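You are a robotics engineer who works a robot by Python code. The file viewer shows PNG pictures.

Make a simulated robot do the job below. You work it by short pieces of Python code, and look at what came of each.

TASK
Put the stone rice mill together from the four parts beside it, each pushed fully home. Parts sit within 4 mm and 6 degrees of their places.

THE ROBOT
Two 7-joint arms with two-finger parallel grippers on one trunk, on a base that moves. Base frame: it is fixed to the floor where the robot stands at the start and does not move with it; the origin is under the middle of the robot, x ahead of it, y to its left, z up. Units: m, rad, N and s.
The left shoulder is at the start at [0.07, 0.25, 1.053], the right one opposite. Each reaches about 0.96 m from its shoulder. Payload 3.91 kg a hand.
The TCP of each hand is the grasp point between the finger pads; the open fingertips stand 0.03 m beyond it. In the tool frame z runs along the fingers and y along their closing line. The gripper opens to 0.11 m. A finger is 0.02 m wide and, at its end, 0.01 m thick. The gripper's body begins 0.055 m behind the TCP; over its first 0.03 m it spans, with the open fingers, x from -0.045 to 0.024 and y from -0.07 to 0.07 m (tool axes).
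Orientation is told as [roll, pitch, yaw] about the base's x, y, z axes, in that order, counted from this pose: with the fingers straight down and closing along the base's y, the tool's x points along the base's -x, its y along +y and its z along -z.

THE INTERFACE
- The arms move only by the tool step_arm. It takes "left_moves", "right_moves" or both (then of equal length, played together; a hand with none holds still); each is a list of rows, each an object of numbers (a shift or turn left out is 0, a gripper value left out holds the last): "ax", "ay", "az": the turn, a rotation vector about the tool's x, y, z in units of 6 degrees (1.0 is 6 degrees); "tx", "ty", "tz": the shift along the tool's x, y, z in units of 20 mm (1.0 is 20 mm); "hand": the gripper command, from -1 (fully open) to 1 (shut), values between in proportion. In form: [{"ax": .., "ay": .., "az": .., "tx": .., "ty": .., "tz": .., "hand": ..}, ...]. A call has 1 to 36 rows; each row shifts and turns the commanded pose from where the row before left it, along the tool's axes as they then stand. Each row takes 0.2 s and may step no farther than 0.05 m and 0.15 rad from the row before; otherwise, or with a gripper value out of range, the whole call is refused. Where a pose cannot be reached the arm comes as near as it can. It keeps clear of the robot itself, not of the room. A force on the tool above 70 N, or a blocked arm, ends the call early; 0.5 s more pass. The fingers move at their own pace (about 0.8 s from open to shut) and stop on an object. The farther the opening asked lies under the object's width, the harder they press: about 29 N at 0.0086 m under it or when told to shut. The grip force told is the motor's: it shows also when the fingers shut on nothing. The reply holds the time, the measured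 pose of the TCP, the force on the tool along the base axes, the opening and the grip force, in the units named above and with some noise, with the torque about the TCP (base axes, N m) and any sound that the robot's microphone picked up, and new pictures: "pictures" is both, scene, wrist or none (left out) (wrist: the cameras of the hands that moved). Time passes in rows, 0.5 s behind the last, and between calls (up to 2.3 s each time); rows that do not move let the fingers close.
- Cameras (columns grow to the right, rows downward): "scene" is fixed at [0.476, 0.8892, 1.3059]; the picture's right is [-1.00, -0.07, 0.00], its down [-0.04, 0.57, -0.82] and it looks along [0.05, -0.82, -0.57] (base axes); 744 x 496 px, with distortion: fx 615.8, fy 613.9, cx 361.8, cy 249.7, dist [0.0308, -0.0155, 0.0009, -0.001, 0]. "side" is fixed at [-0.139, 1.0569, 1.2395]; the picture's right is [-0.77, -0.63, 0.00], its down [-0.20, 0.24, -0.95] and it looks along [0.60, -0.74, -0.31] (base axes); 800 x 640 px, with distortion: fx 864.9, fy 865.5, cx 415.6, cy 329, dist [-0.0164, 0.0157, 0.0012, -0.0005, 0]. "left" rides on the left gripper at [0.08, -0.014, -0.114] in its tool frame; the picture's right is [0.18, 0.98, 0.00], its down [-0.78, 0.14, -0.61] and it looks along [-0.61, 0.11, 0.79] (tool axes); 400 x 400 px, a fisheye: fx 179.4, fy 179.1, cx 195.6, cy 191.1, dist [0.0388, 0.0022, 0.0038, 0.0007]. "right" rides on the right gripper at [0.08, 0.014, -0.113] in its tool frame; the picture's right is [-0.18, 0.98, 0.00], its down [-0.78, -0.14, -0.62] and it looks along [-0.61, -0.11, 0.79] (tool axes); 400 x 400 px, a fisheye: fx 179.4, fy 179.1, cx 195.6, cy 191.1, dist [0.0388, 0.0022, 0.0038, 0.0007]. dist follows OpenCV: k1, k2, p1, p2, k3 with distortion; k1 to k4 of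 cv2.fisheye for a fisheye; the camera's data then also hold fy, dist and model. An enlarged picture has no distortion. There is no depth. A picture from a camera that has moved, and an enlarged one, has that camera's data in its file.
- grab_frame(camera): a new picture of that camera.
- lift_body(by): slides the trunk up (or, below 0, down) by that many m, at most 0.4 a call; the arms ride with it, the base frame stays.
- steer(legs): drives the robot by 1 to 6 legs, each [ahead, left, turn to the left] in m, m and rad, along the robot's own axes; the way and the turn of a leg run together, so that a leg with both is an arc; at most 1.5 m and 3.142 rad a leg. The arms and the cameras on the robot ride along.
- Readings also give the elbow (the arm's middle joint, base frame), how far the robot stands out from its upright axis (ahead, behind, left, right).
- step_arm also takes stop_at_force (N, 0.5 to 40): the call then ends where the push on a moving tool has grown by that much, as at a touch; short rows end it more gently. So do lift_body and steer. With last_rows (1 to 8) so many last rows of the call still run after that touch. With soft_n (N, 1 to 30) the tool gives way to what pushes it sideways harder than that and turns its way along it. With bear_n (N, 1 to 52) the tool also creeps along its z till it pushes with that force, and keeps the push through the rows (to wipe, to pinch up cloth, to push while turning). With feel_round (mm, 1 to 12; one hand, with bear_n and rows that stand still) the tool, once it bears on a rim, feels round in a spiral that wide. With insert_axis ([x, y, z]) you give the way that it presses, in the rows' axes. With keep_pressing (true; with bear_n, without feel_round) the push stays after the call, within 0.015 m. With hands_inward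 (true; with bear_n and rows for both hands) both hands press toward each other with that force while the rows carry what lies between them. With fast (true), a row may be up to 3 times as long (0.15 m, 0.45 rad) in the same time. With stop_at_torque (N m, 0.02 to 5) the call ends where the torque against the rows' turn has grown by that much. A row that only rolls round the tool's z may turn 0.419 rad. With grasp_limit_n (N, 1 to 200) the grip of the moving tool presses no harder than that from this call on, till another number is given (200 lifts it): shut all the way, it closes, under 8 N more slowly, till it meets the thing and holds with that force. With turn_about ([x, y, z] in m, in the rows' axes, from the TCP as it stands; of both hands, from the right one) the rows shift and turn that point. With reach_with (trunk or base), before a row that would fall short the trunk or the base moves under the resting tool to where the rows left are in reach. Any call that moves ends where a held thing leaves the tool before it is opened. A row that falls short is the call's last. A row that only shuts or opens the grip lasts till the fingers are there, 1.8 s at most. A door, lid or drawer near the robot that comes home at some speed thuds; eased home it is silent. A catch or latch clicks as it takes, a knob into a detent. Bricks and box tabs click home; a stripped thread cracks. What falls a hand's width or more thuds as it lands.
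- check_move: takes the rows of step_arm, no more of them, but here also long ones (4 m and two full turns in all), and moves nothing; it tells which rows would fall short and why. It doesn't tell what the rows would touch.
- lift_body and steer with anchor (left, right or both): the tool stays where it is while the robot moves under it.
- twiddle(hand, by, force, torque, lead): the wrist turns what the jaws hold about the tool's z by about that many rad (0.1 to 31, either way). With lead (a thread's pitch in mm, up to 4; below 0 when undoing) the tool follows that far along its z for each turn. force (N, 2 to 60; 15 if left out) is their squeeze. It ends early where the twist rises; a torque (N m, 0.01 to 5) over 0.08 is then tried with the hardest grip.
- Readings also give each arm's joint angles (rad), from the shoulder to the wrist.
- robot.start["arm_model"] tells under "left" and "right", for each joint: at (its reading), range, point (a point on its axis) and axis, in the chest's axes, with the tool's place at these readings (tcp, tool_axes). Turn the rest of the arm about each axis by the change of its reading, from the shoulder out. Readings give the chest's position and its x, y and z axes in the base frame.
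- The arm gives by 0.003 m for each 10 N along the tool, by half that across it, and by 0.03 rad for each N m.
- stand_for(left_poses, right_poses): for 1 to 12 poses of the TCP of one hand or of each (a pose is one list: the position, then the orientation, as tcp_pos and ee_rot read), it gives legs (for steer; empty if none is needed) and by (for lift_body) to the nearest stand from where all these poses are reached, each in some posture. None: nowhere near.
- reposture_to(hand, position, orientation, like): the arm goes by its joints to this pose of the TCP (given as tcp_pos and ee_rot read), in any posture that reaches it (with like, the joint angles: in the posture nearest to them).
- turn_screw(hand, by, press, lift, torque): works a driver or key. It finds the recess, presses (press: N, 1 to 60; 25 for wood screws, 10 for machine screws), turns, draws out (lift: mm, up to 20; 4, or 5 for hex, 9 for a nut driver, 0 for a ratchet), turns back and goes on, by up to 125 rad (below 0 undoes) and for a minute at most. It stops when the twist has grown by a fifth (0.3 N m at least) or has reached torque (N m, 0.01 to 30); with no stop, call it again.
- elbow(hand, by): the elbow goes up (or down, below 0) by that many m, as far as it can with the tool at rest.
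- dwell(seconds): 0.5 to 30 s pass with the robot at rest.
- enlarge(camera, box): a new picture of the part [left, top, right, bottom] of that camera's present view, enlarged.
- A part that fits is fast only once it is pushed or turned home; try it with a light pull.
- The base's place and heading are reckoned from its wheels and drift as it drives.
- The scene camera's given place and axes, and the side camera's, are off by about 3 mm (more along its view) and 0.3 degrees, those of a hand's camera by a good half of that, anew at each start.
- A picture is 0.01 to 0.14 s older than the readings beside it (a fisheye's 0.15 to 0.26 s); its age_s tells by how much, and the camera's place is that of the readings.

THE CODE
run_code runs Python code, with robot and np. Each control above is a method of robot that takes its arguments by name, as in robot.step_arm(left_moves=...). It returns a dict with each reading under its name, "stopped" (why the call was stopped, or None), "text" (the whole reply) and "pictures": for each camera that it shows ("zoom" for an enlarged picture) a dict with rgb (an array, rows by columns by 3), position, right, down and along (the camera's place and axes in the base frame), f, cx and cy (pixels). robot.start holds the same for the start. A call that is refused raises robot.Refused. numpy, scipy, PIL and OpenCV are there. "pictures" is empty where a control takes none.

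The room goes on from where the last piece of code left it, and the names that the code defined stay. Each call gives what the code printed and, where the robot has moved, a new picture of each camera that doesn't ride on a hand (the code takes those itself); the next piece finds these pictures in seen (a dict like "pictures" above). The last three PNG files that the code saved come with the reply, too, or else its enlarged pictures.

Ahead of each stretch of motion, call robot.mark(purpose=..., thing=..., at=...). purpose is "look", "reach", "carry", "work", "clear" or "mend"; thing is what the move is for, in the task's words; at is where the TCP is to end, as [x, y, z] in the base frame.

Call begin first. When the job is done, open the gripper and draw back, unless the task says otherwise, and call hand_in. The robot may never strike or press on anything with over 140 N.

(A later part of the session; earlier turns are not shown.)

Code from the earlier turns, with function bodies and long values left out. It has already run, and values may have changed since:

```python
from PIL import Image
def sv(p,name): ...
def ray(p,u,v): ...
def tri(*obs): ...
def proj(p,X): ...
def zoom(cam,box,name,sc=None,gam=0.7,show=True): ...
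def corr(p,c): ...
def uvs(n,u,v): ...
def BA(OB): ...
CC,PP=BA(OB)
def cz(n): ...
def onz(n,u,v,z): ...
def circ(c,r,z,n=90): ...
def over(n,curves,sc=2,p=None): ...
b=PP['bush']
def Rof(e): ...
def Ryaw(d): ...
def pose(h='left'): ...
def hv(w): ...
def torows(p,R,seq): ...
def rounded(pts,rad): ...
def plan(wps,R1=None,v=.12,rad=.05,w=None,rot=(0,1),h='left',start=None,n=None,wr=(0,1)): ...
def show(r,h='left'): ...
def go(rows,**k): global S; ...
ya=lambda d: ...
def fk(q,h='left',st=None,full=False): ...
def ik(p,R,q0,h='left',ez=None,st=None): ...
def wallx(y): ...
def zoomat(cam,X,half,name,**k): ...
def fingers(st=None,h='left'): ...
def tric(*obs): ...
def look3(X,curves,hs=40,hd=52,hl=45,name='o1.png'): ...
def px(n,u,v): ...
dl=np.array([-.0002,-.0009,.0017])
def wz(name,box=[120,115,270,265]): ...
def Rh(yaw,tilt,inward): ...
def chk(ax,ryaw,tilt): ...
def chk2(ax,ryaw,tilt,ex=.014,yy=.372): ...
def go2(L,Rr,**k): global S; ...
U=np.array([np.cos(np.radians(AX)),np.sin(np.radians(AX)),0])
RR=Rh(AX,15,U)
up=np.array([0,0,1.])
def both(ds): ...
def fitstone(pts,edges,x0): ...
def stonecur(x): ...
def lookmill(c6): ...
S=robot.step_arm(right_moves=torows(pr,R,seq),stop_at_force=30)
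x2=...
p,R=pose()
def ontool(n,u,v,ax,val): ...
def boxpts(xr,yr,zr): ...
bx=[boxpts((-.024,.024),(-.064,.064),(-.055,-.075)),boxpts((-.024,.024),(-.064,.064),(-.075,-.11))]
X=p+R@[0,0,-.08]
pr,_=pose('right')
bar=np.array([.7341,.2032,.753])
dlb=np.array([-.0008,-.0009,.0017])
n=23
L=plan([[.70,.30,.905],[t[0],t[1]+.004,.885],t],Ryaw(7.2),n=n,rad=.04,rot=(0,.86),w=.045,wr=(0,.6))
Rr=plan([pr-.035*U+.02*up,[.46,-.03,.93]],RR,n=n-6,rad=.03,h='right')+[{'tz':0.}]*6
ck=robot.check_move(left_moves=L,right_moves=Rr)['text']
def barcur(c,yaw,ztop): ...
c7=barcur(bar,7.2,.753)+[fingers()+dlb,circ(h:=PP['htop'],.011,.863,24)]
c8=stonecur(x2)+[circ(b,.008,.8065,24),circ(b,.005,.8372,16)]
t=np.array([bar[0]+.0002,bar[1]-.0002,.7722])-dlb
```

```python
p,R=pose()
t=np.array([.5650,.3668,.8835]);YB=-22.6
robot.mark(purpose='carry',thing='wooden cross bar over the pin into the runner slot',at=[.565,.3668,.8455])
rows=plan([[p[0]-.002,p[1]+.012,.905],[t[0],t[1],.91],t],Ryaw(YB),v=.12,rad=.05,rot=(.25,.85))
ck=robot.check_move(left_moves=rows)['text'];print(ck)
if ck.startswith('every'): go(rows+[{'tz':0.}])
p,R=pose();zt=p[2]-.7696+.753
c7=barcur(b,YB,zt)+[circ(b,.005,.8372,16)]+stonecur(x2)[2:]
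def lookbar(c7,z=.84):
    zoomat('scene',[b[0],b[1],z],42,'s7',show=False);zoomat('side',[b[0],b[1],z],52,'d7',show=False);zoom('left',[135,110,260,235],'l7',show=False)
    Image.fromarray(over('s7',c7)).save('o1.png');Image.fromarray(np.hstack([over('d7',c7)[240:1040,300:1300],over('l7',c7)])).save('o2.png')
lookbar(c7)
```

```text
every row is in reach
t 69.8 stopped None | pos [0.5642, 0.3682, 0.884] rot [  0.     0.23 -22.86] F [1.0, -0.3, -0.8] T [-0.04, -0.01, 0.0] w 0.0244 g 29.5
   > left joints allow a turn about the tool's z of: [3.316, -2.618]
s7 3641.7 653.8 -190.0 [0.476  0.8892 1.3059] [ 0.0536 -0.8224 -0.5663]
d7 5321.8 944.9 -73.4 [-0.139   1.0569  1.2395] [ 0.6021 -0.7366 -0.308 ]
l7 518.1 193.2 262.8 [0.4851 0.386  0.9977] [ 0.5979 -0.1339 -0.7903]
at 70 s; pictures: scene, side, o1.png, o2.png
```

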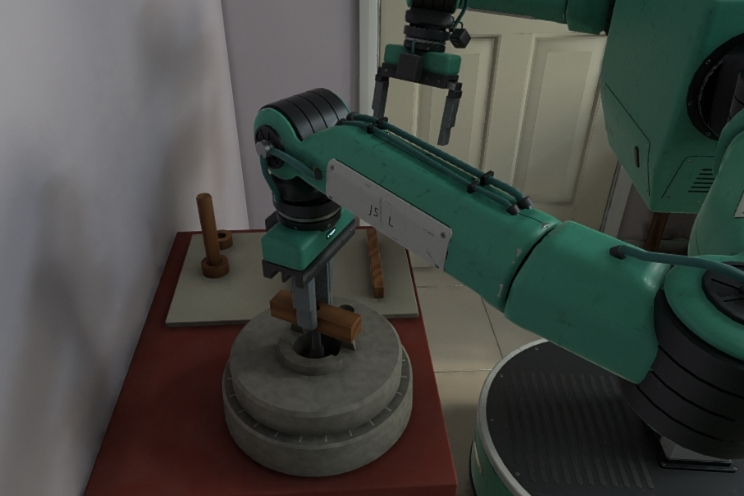

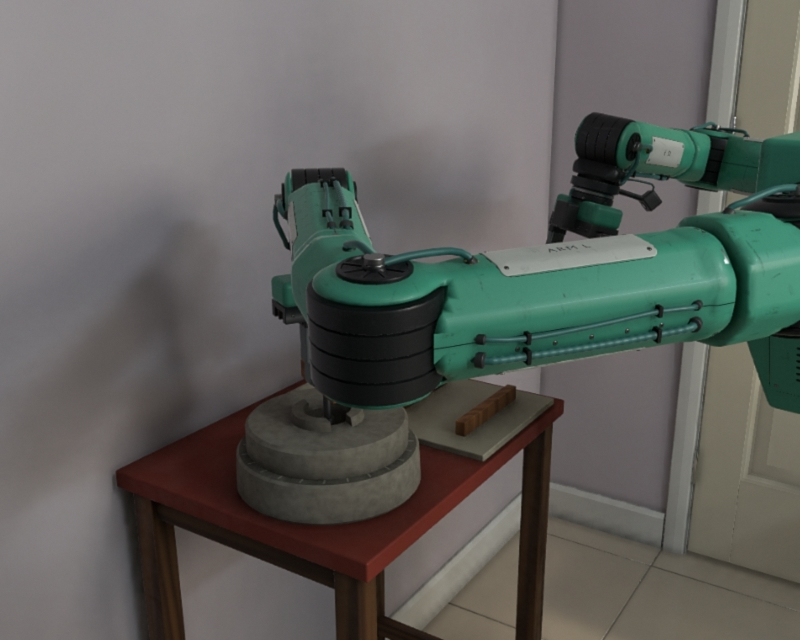

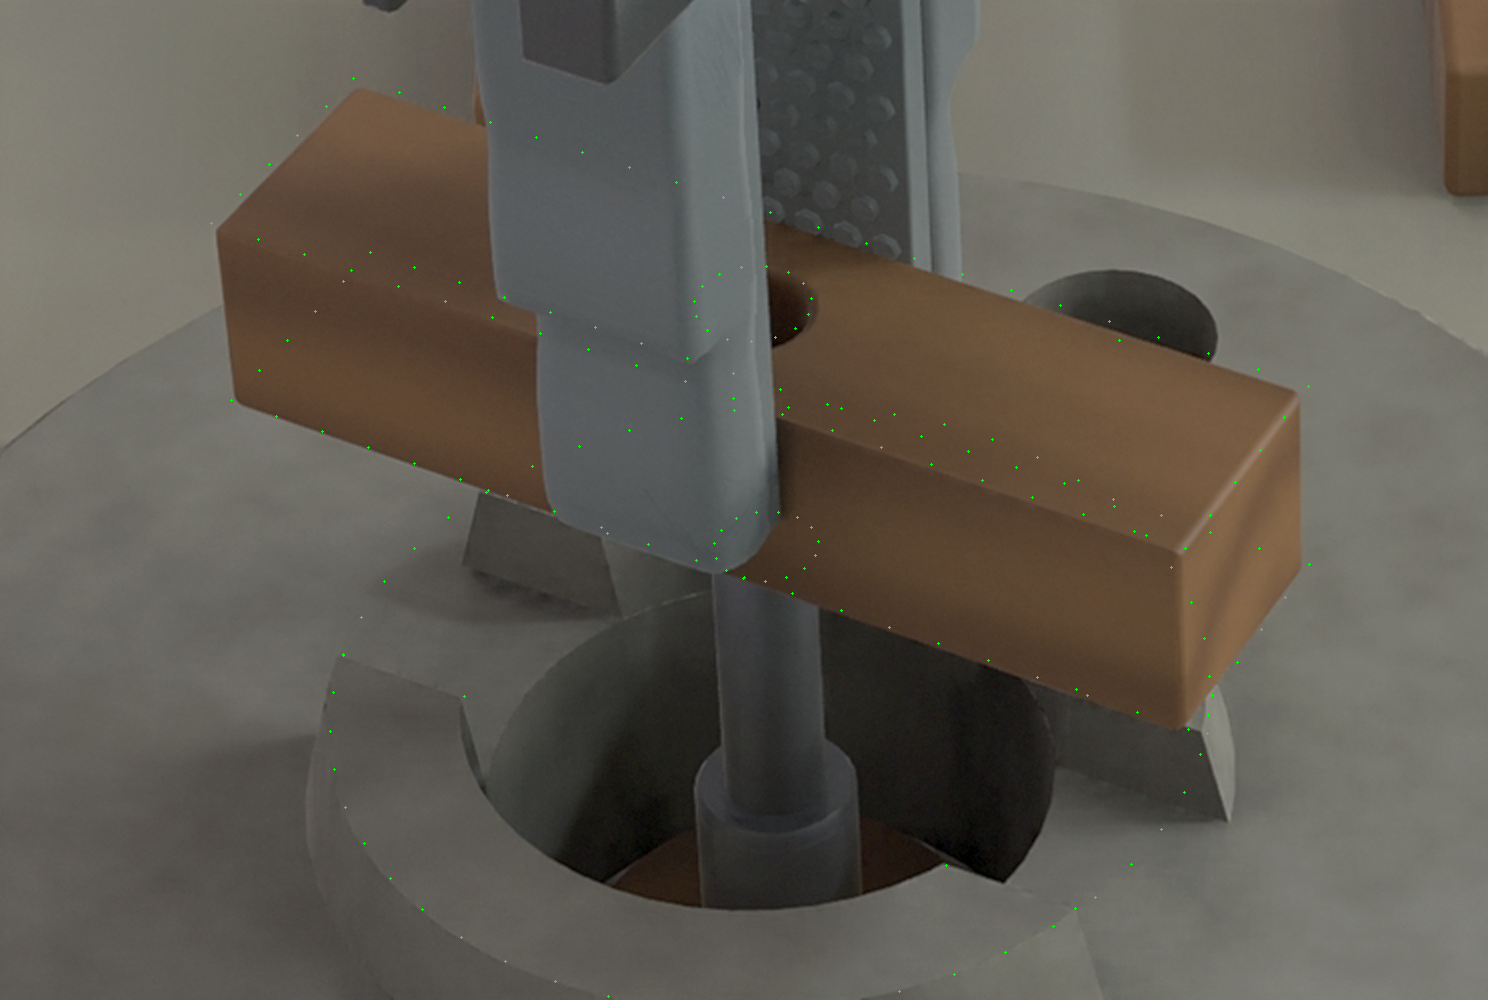

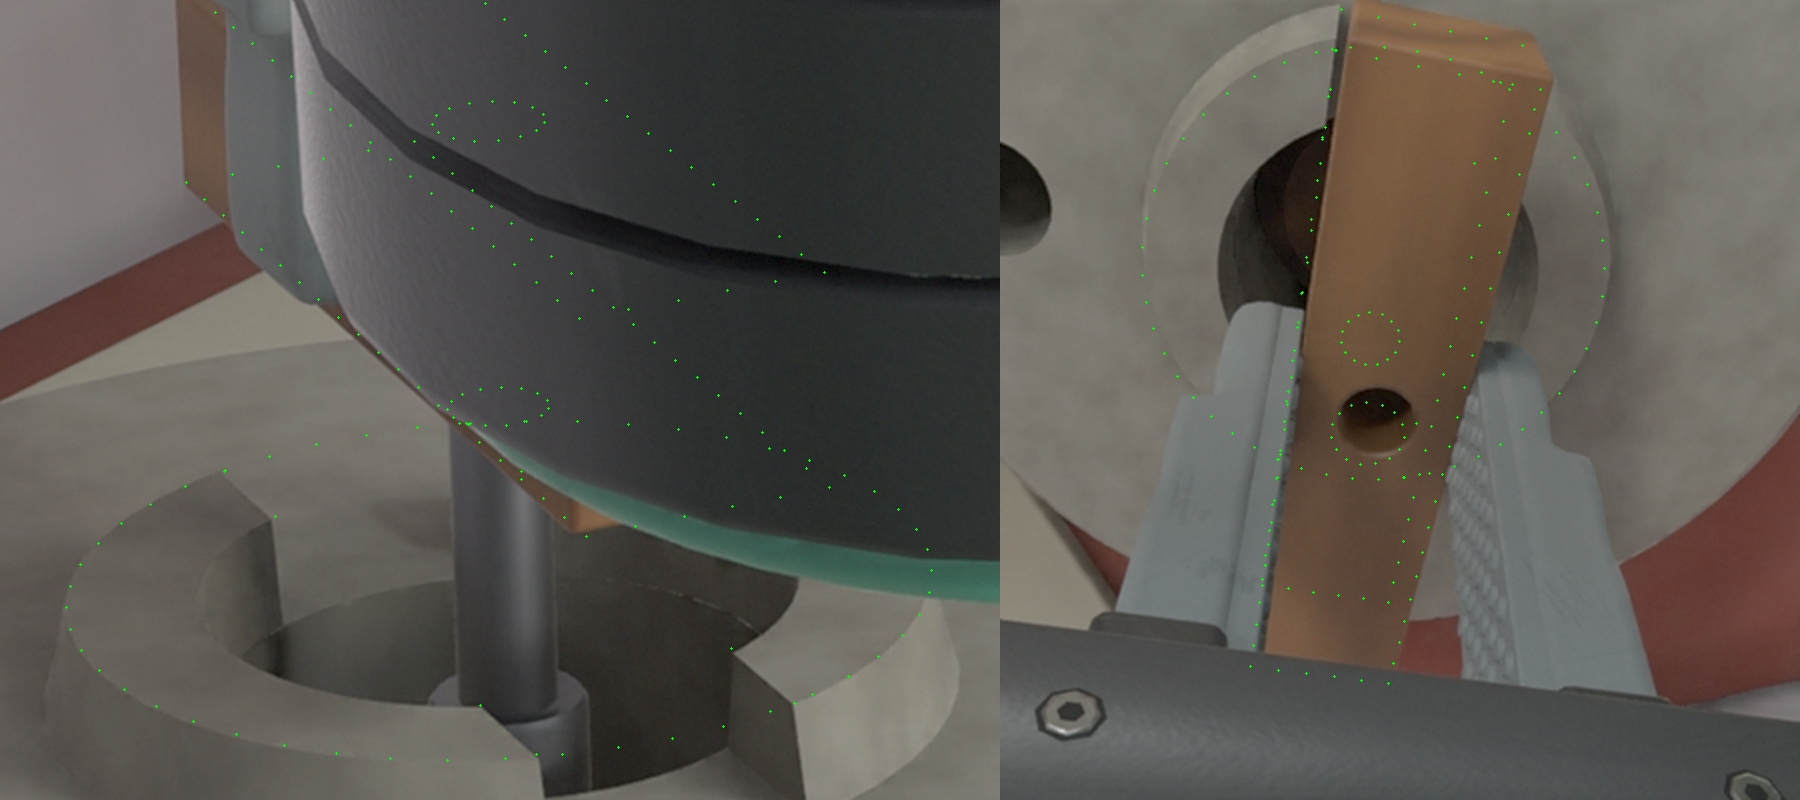

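```python
p,R=pose()
xy=p[:2]+np.array([.0001,-.0008])
seq=[(np.array([*xy,z]),Ryaw(-22.7),None) for z in np.arange(p[2]-.003,.838,-.004)]
go(torows(p,R,seq),stop_at_force=8)
p,R=pose();print('bar bottom',p[2]-.7696+.731)
if p[2]<.848:
    robot.mark(purpose='work',thing='press the wooden cross bar home',at=p.tolist())
    go([{'tz':0.}]*5,bear_n=18)
lookbar(barcur(b,YB,.8288)+[circ(b,.005,.8372,16)]+stonecur(x2)[2:],z=.825)
```

```text
t 72.8 stopped stopped in row 11 (left hand): the force on the tool changed by as much as was asked; the commanded pose now lies on the row's line, as far along as the tool got | pos [0.5645, 0.3661, 0.8447] rot [  0.06  -0.17 -22.57] F [0.5, 1.3, 1.1] T [0.03, 0.07, 0.04] w 0.0244 g 29.2
   > left joints allow a turn about the tool's z of: [3.316, -2.618]
   > stopped in row 11 (left hand): the force on the tool changed by as much as was asked; the commanded pose now lies on the row's line, as far along as the tool got
bar bottom 0.8061
t 74.0 stopped None | pos [0.5644, 0.3661, 0.8447] rot [  0.06  -0.23 -22.57] F [-1.0, 3.6, 17.1] T [0.04, 0.18, 0.0] w 0.0244 g 29.2
   > left joints allow a turn about the tool's z of: [3.316, -2.618]
s7 3641.7 653.8 -249.1 [0.476  0.8892 1.3059] [ 0.0536 -0.8224 -0.5663]
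d7 5321.8 938.8 -141.2 [-0.139   1.0569  1.2395] [ 0.6021 -0.7366 -0.308 ]
l7 518.1 193.2 262.8 [0.4846 0.3848 0.9581] [ 0.6047 -0.1311 -0.7856]
at 74 s; pictures: scene, side, o1.png, o2.png
```

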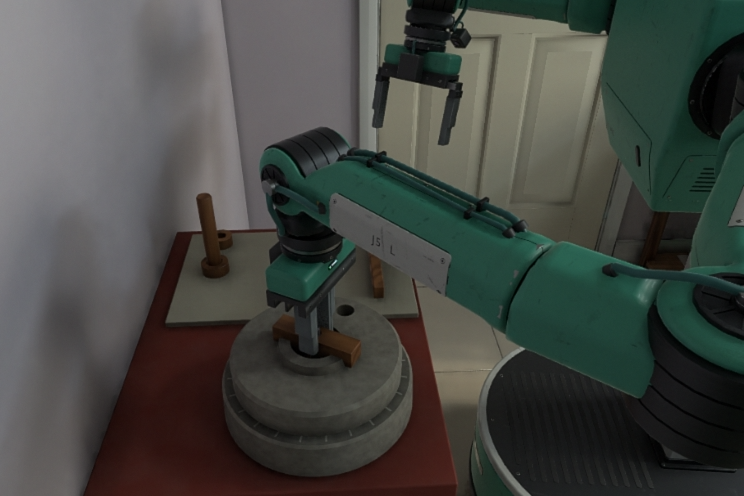

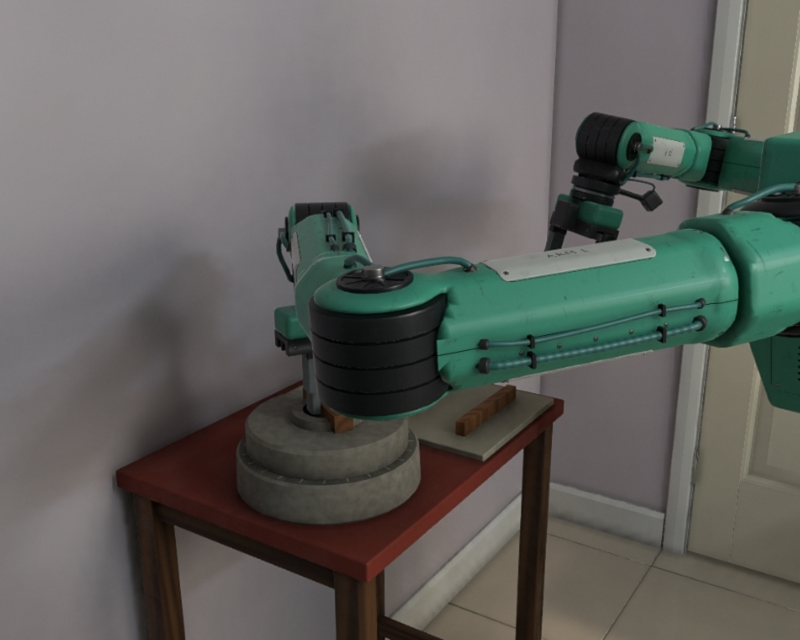

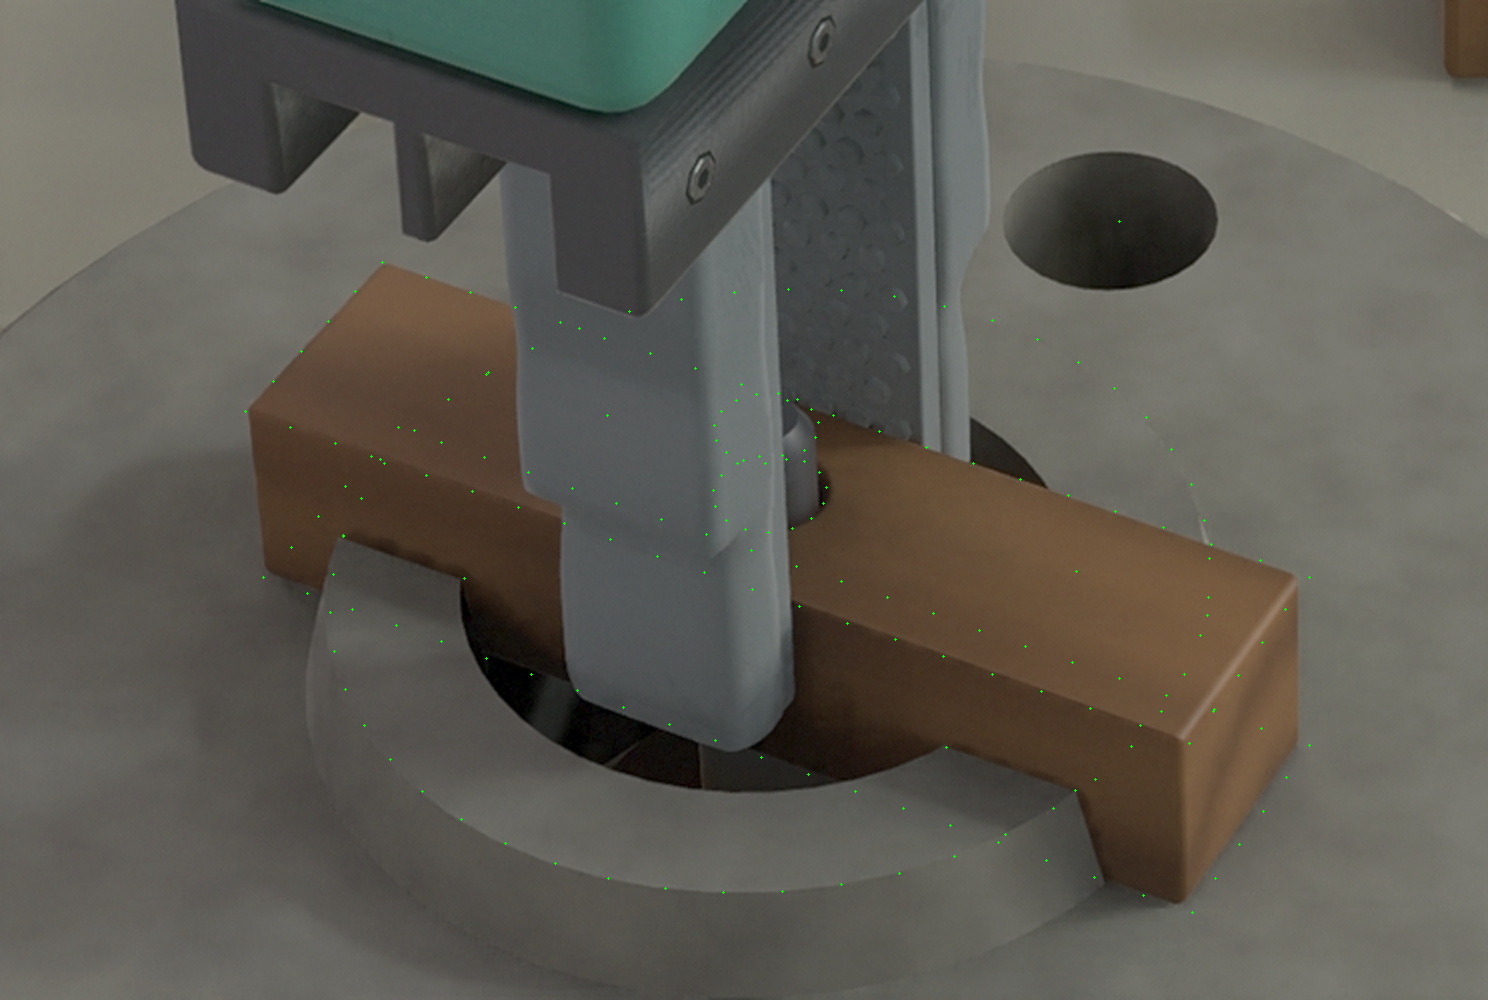

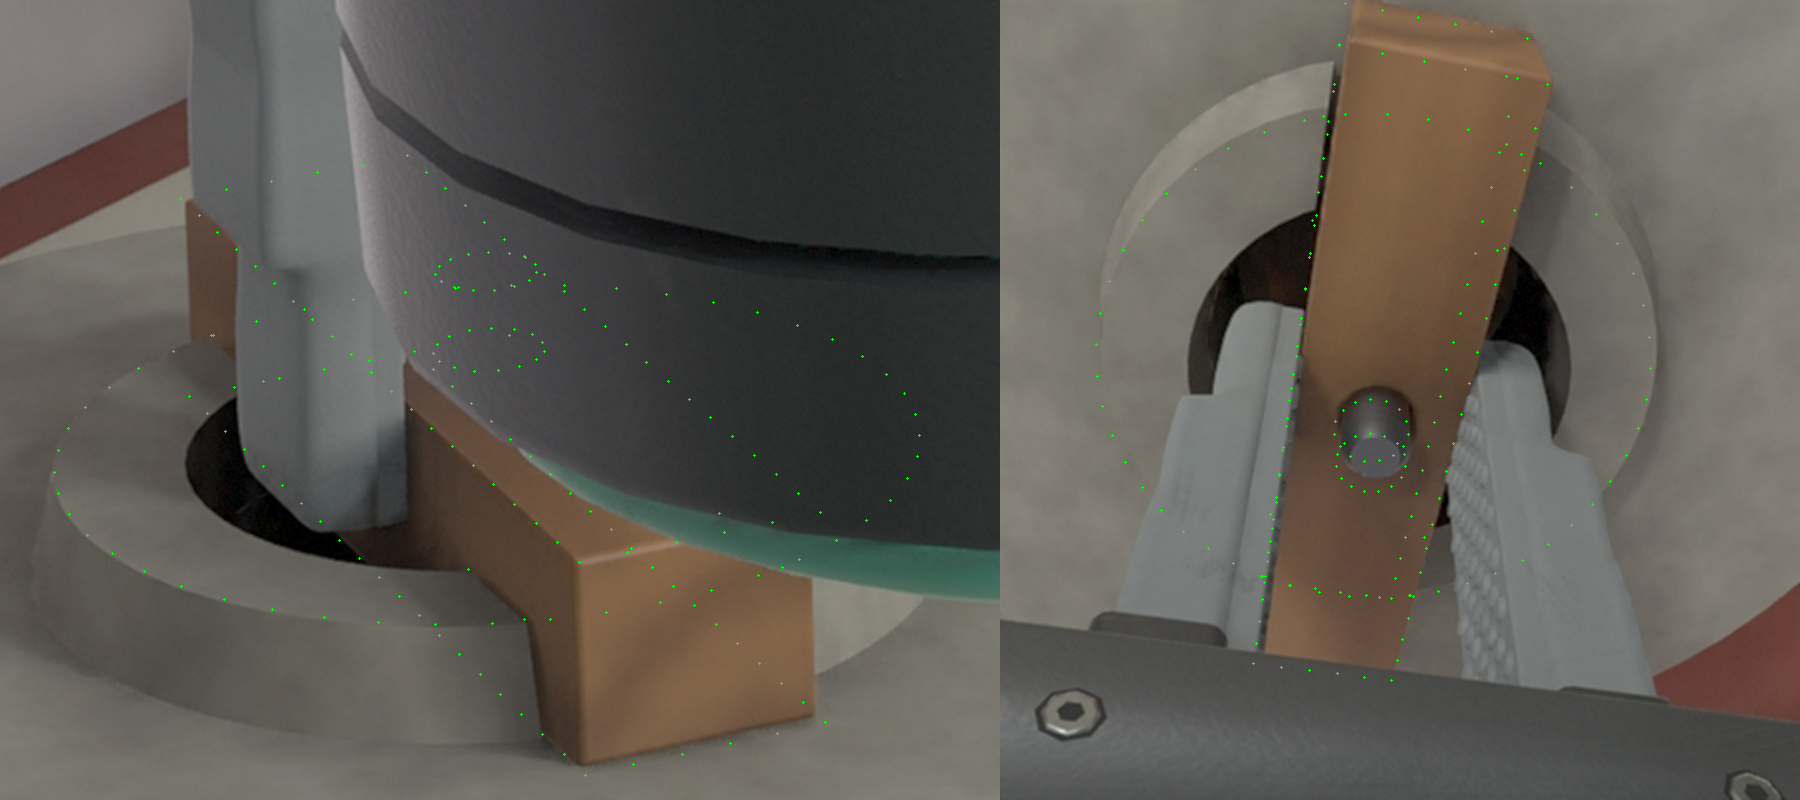

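```python
H,e=tric(('s7',555,110.2),('s8',471.5,137.5),('d8',609,277));print('handle hole',H.round(4),e)
p,R=pose()
robot.mark(purpose='clear',thing='wooden cross bar',at=[p[0],p[1],.89])
go([{'tz':-.16},{'hand':hv(.031)},{'tz':-.3},{'tz':-.6}])
p,R=pose()
hd=np.array([.7567,.1255,.8456]);dlh=np.array([-.0010,-.0009,.0017]);t=hd-dlh
robot.mark(purpose='reach',thing='wooden handle of the rice mill',at=t.tolist())
rows=plan([[p[0],p[1],.915],[t[0],t[1],.945],t],Ryaw(-20),v=.13,rad=.035,w=.046,wr=(.1,.5))
ck=robot.check_move(left_moves=rows)['text'];print(ck)
if ck.startswith('every'): go(rows)
c9=[circ(hd,.011,.863,24),circ(hd,.011,.7484,24),fingers()+dlh]
look3([hd[0],hd[1],.83],c9,hl=60)
```

```text
handle hole [0.5374 0.2979 0.807 ] [0.0, 0.0, 0.0]
t 75.5 stopped None | pos [0.5645, 0.3683, 0.8574] rot [  0.    -0.23 -22.57] F [-0.6, -0.1, -0.6] T [-0.03, 0.03, 0.04] w 0.0313 g 0.0
   > left joints allow a turn about the tool's z of: [3.316, -2.618]
every row is in reach
t 80.4 stopped None | pos [0.7573, 0.1257, 0.845] rot [  0.23   0.29 -20.28] F [-1.0, 0.4, -0.6] T [-0.01, 0.01, 0.01] w 0.044 g 0.0
   > left joints allow a turn about the tool's z of: [3.316, -2.618]
s5 3841.9 1340.5 460.8 [0.476  0.8892 1.3059] [ 0.0536 -0.8224 -0.5663]
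d5 5321.8 809.7 350.7 [-0.139   1.0569  1.2395] [ 0.6021 -0.7366 -0.308 ]
l7 543.6 205.6 266.8 [0.6779 0.139  0.958 ] [ 0.6046 -0.0998 -0.7903]
at 80 s; pictures: scene, side, o1.png
```

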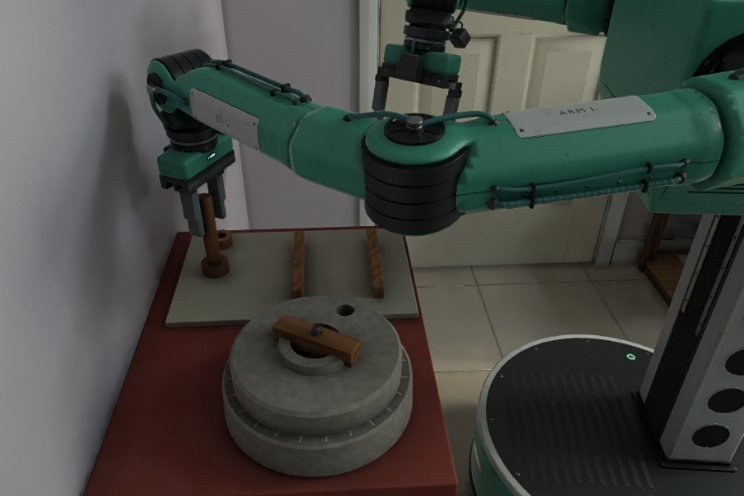

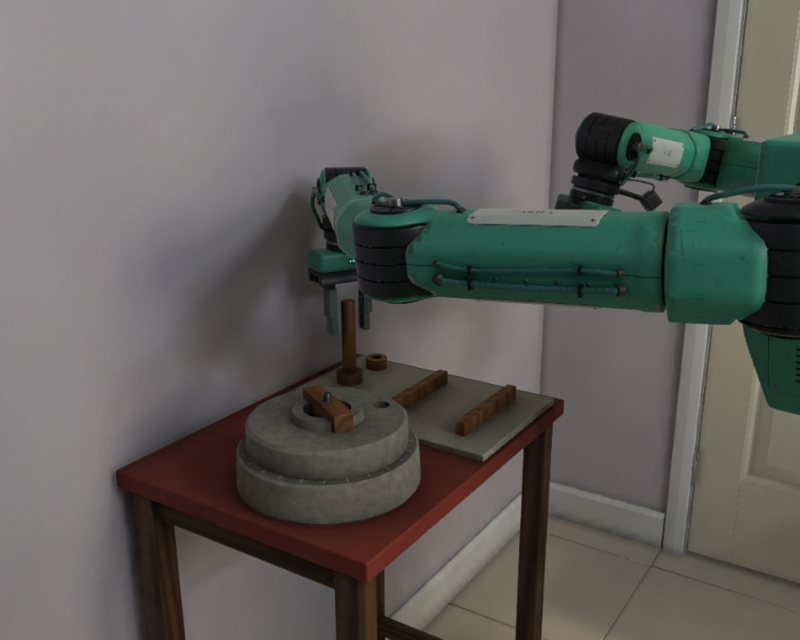

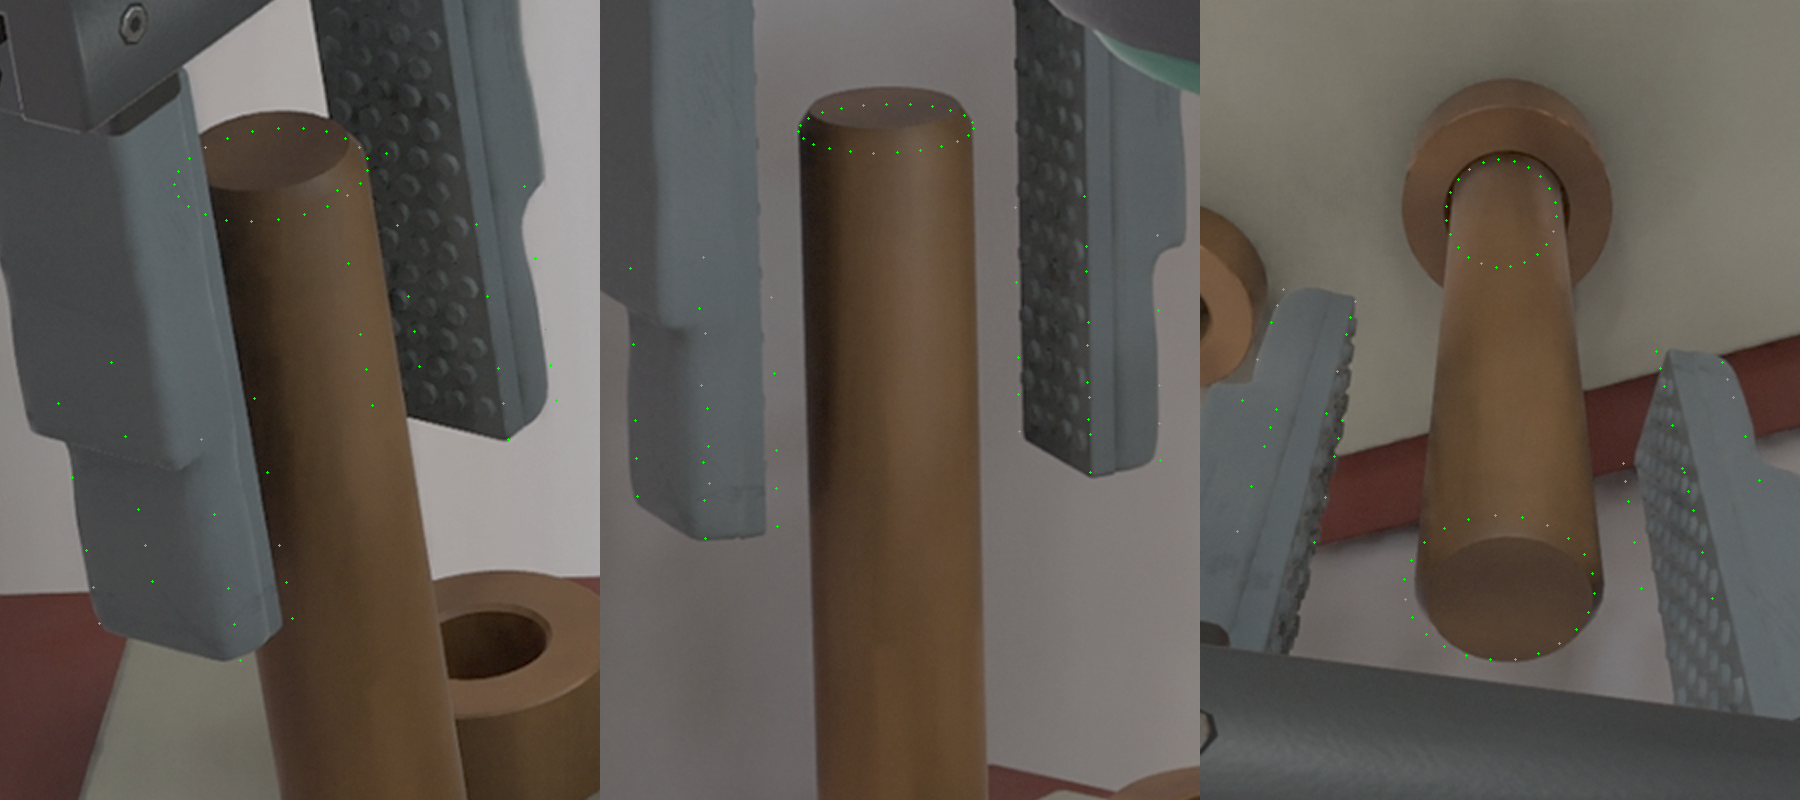

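```python
go([{'hand':1.}]);Sg=S
p,R=pose();zoff=p[2]-.731
t=np.array([H[0]+.0001,H[1]+.0007,.815+zoff])
robot.mark(purpose='carry',thing='wooden handle into the hole of the runner stone',at=[float(t[0]),float(t[1]),float(.78+zoff)])
rows=plan([[p[0],p[1],.955],[t[0],t[1],.958],t],Ryaw(-20),v=.12,rad=.05)
ck=robot.check_move(left_moves=rows)['text'];print(ck)
if ck.startswith('every'): go(rows+[{'tz':0.}])
p,R=pose();zb=p[2]-zoff
c9=[circ(H,.0115,.807,30),circ(H,.011,zb+.0025,24),circ(H,.011,zb+.05,24)]
look3([H[0],H[1],.835],c9)
```

```text
t 81.0 stopped None | pos [0.7574, 0.126, 0.846] rot [  0.52   0.   -20.11] F [-0.3, 0.9, 1.1] T [0.02, -0.02, 0.02] w 0.021 g 28.3
   > left joints allow a turn about the tool's z of: [3.316, -2.618]
every row is in reach
t 85.8 stopped None | pos [0.5382, 0.2975, 0.9278] rot [ -0.57  -0.23 -20.  ] F [-1.1, -0.6, -0.7] T [0.0, -0.01, 0.01] w 0.021 g 28.7
   > left joints allow a turn about the tool's z of: [3.491, -2.443]
s5 3820.8 488.3 -6.8 [0.476  0.8892 1.3059] [ 0.0536 -0.8224 -0.5663]
d5 5321.8 612.9 -30.3 [-0.139   1.0569  1.2395] [ 0.6021 -0.7366 -0.308 ]
l7 703.1 202.4 431.9 [0.4592 0.3129 1.0404] [ 0.6047 -0.1111 -0.7887]
at 86 s; pictures: scene, side, o1.png
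```

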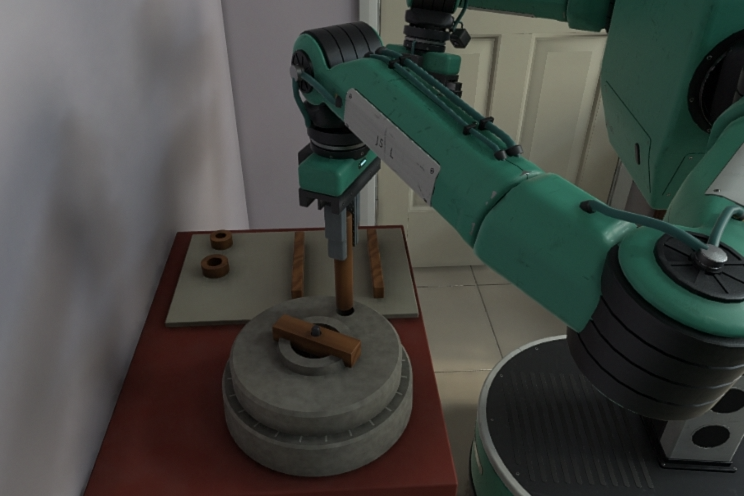

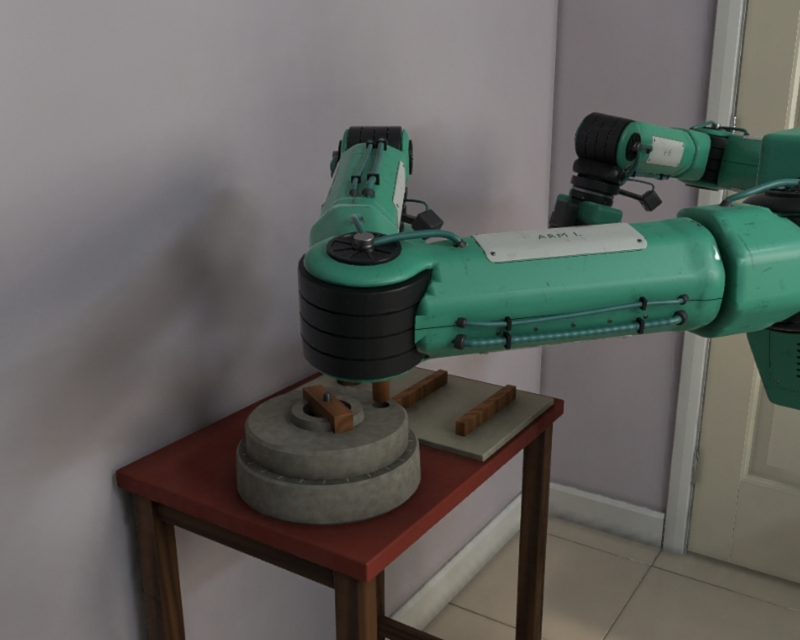

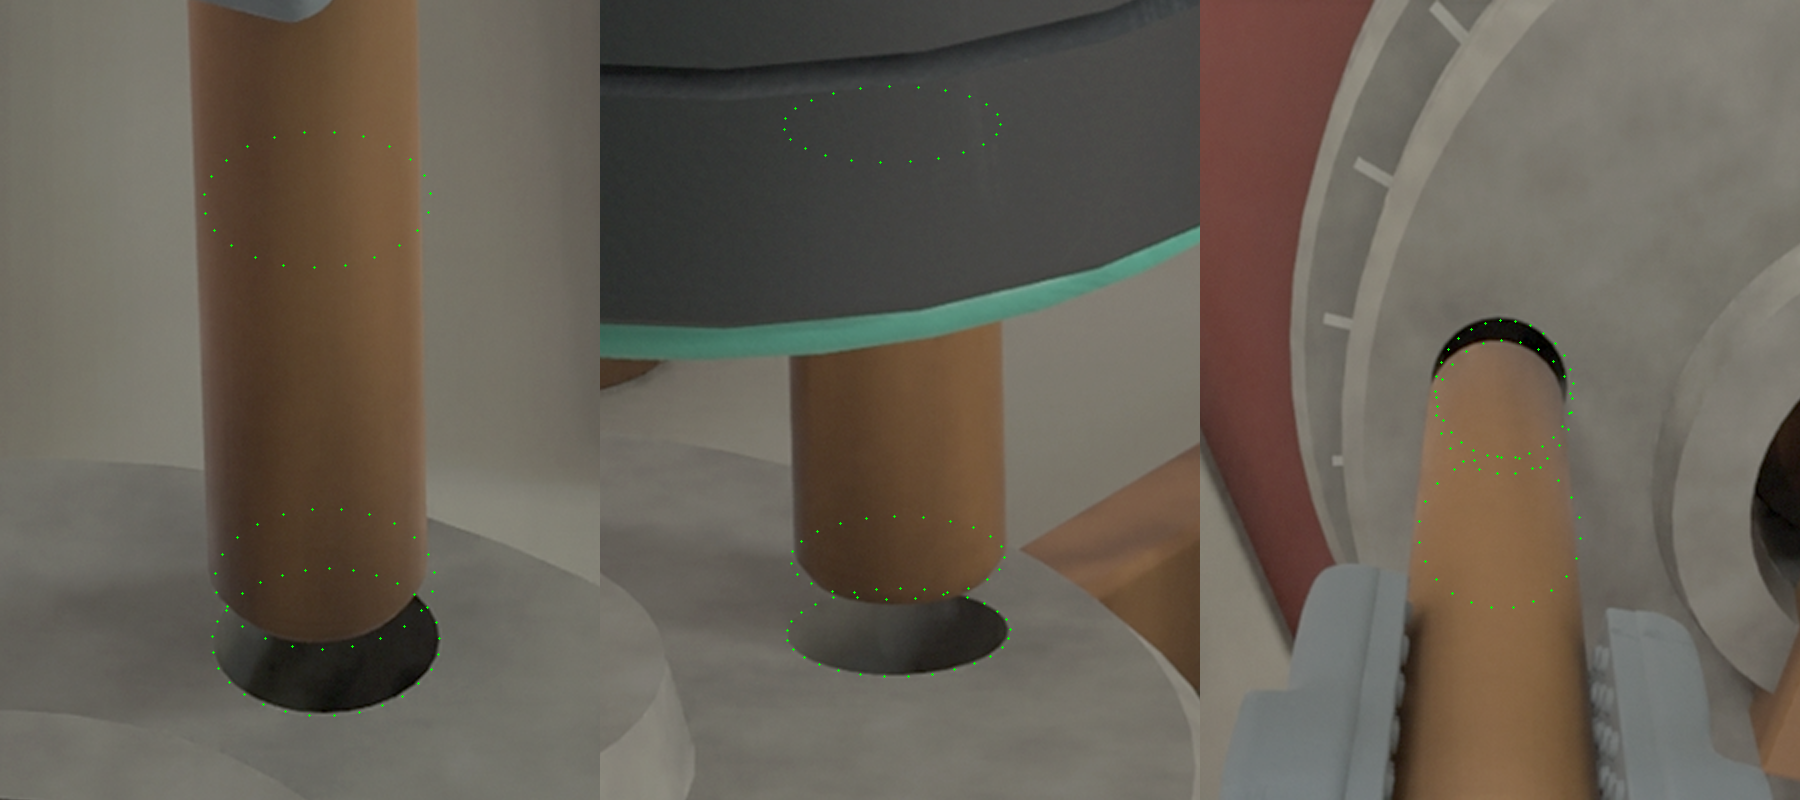

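```python
p,R=pose();R1=Rof(np.radians([-.15,-.1,-20]))
foot=p+R@[0,0,zoff]+[-.0007,.0011,0]
q=foot-R1@[0,0,zoff]
seq=[(np.array([q[0],q[1],z]),R1,None) for z in np.arange(p[2]-.002,.880,-.004)]
go(torows(p,R,seq),stop_at_force=8)
p,R=pose();print('depth',.807-(p[2]-zoff))
if .807-(p[2]-zoff)>.012:
    robot.mark(purpose='work',thing='press the wooden handle home',at=p.tolist())
    go([{'tz':0.}]*6,bear_n=25)
    p,R=pose();print('depth',.807-(p[2]-zoff))
zb=p[2]-zoff
c9=[circ(H,.0115,.807,30),circ(H,.011,zb+.132,24),circ(H,.011,zb+.07,24)]
look3([H[0],H[1],.86],c9,hs=55,hd=60,hl=60)
```

```text
t 88.6 stopped stopped in row 12 (left hand): the force on the tool changed by as much as was asked; the commanded pose now lies on the row's line, as far along as the tool got | pos [0.5376, 0.2983, 0.8931] rot [  0.06  -0.06 -19.88] F [0.3, -0.7, 1.6] T [0.1, -0.05, -0.01] w 0.021 g 29.2
   > left joints allow a turn about the tool's z of: [3.491, -2.443]
   > stopped in row 12 (left hand): the force on the tool changed by as much as was asked; the commanded pose now lies on the row's line, as far along as the tool got
depth 0.028900000000000037
t 90.0 stopped None | pos [0.5373, 0.2982, 0.8928] rot [  0.06  -0.23 -19.82] F [-1.0, 1.7, 24.4] T [0.1, 0.06, 0.01] w 0.021 g 28.6
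   > left joints allow a turn about the tool's z of: [3.491, -2.443]
depth 0.029200000000000004
s5 2778.8 458.6 135.8 [0.476  0.8892 1.3059] [ 0.0536 -0.8224 -0.5663]
d5 4611.0 584.4 117.4 [-0.139   1.0569  1.2395] [ 0.6021 -0.7366 -0.308 ]
l7 535.8 205.6 293.9 [0.4558 0.3126 1.0058] [ 0.6089 -0.1022 -0.7866]
at 90 s; pictures: scene, side, o1.png
```

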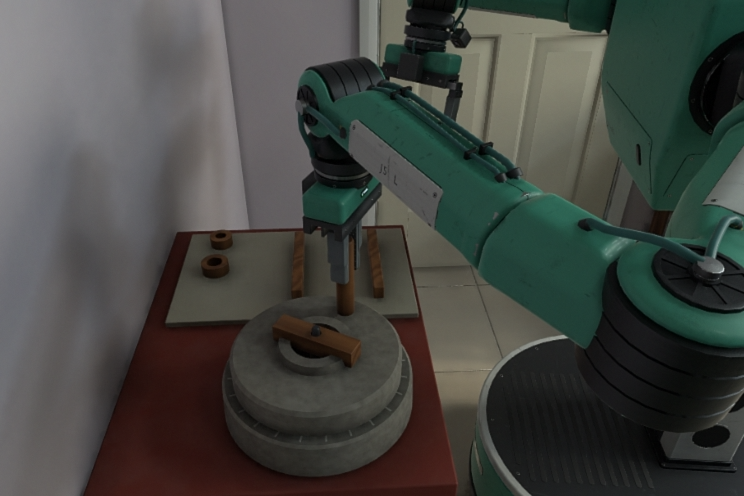

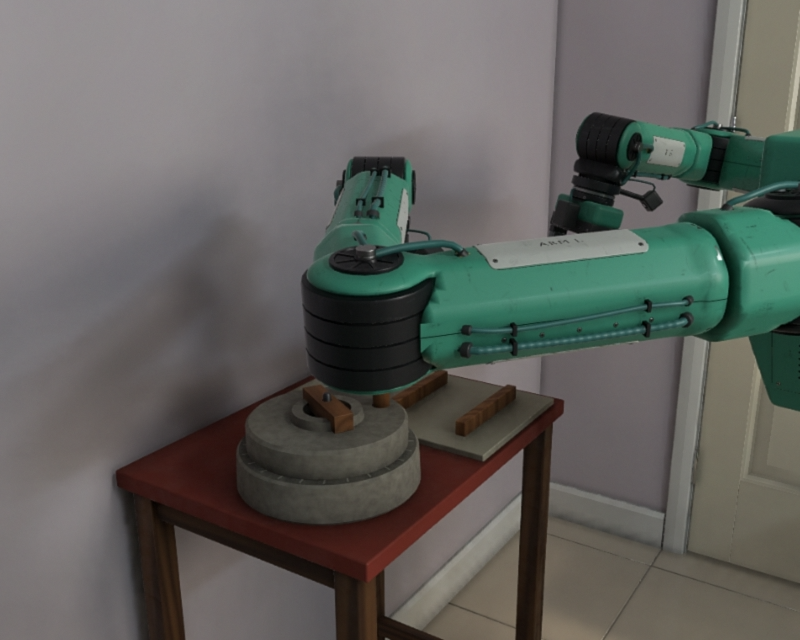

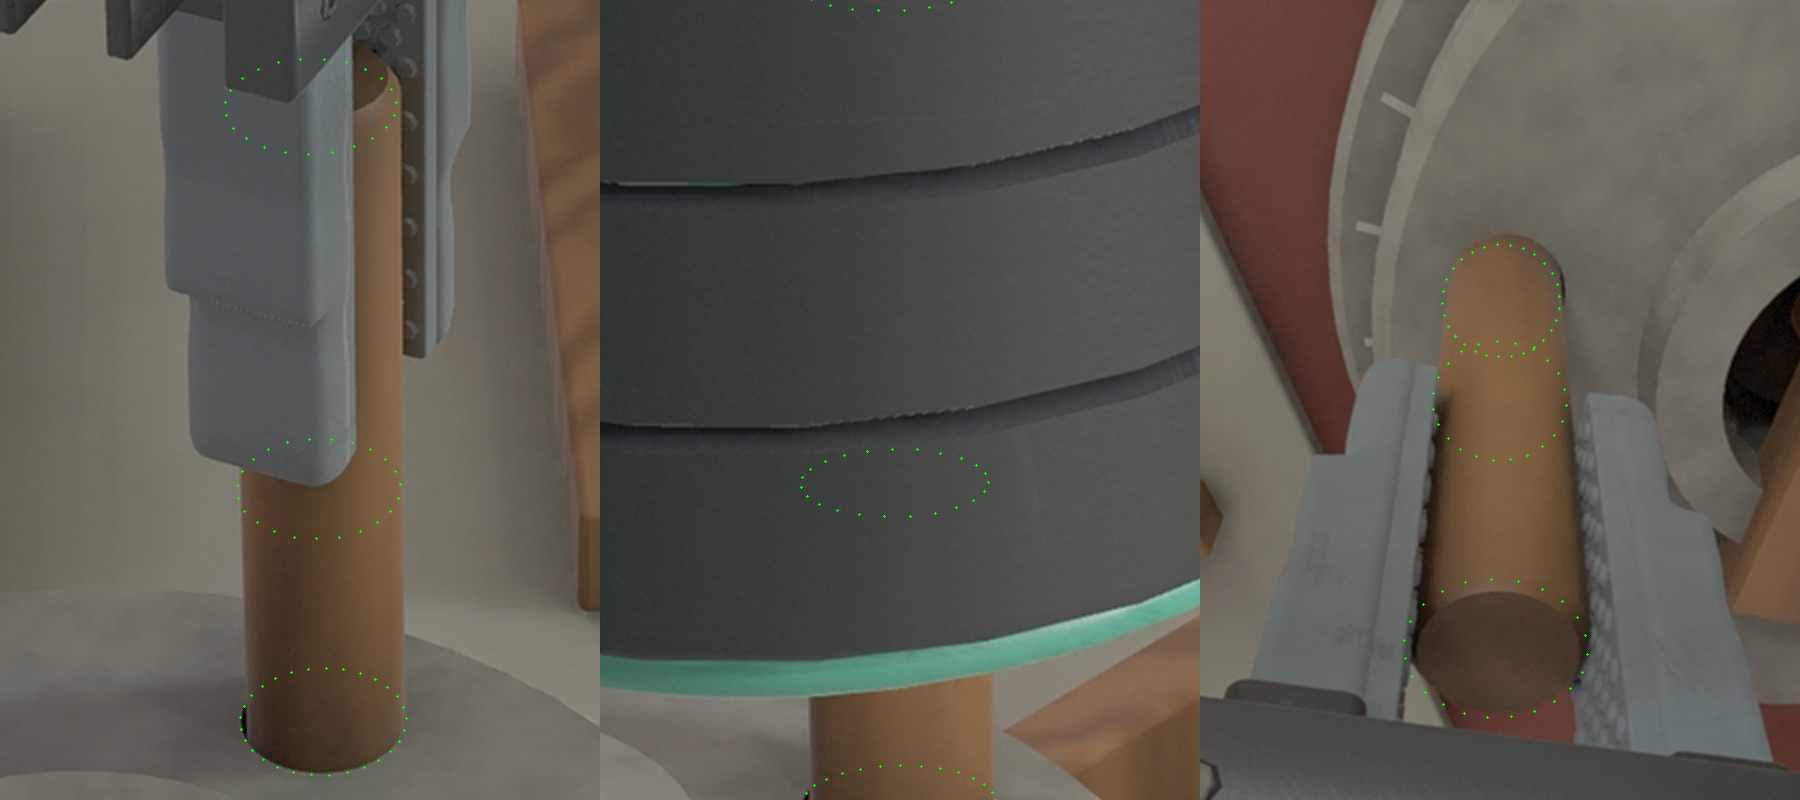

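```python
p,R=pose()
end=np.array([.51,.28,1.04])
robot.mark(purpose='clear',thing='wooden handle of the assembled rice mill',at=end.tolist())
rows=[{'tz':-.24},{'hand':hv(.05)}]+plan([[p[0],p[1],.99],end],R,v=.11,rad=.03)
ck=robot.check_move(left_moves=rows)['text'];print(ck)
if ck.startswith('every'): go(rows)
cF=stonecur(x2)[:3]+barcur(b,YB,.8288)+[circ(b,.005,.8372,16),circ(H,.0115,.807,30),circ(H,.011,.9105,24),circ(H,.011,.86,24),circ(b,.110,.7713)]
zoomat('scene',[b[0],b[1]-.01,.82],118,'s9',show=False);zoomat('side',[b[0],b[1],.815],105,'d9',show=False);zoomat('left',[b[0],b[1]-.03,.83],75,'l9',show=False)
Image.fromarray(over('s9',cF)).save('f1.png');Image.fromarray(over('d9',cF)).save('f2.png');Image.fromarray(over('l9',cF)).save('f3.png')
```

```text
every row is in reach
t 93.2 stopped None | pos [0.5098, 0.2798, 1.0333] rot [  0.06   0.   -19.94] F [-0.4, 0.5, 0.7] T [0.0, 0.03, 0.02] w 0.05 g 0.0
   > left joints allow a turn about the tool's z of: [3.665, -2.269]
s9 1298.5 467.4 76.8 [0.476  0.8892 1.3059] [ 0.0536 -0.8224 -0.5663]
d9 2635.7 667.0 67.1 [-0.139   1.0569  1.2395] [ 0.6021 -0.7366 -0.308 ]
l9 363.5 102.1 345.0 [0.4297 0.2935 1.147 ] [ 0.6067 -0.1039 -0.7882]
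at 93 s; pictures: scene, side, f1.png, f2.png, f3.png
```

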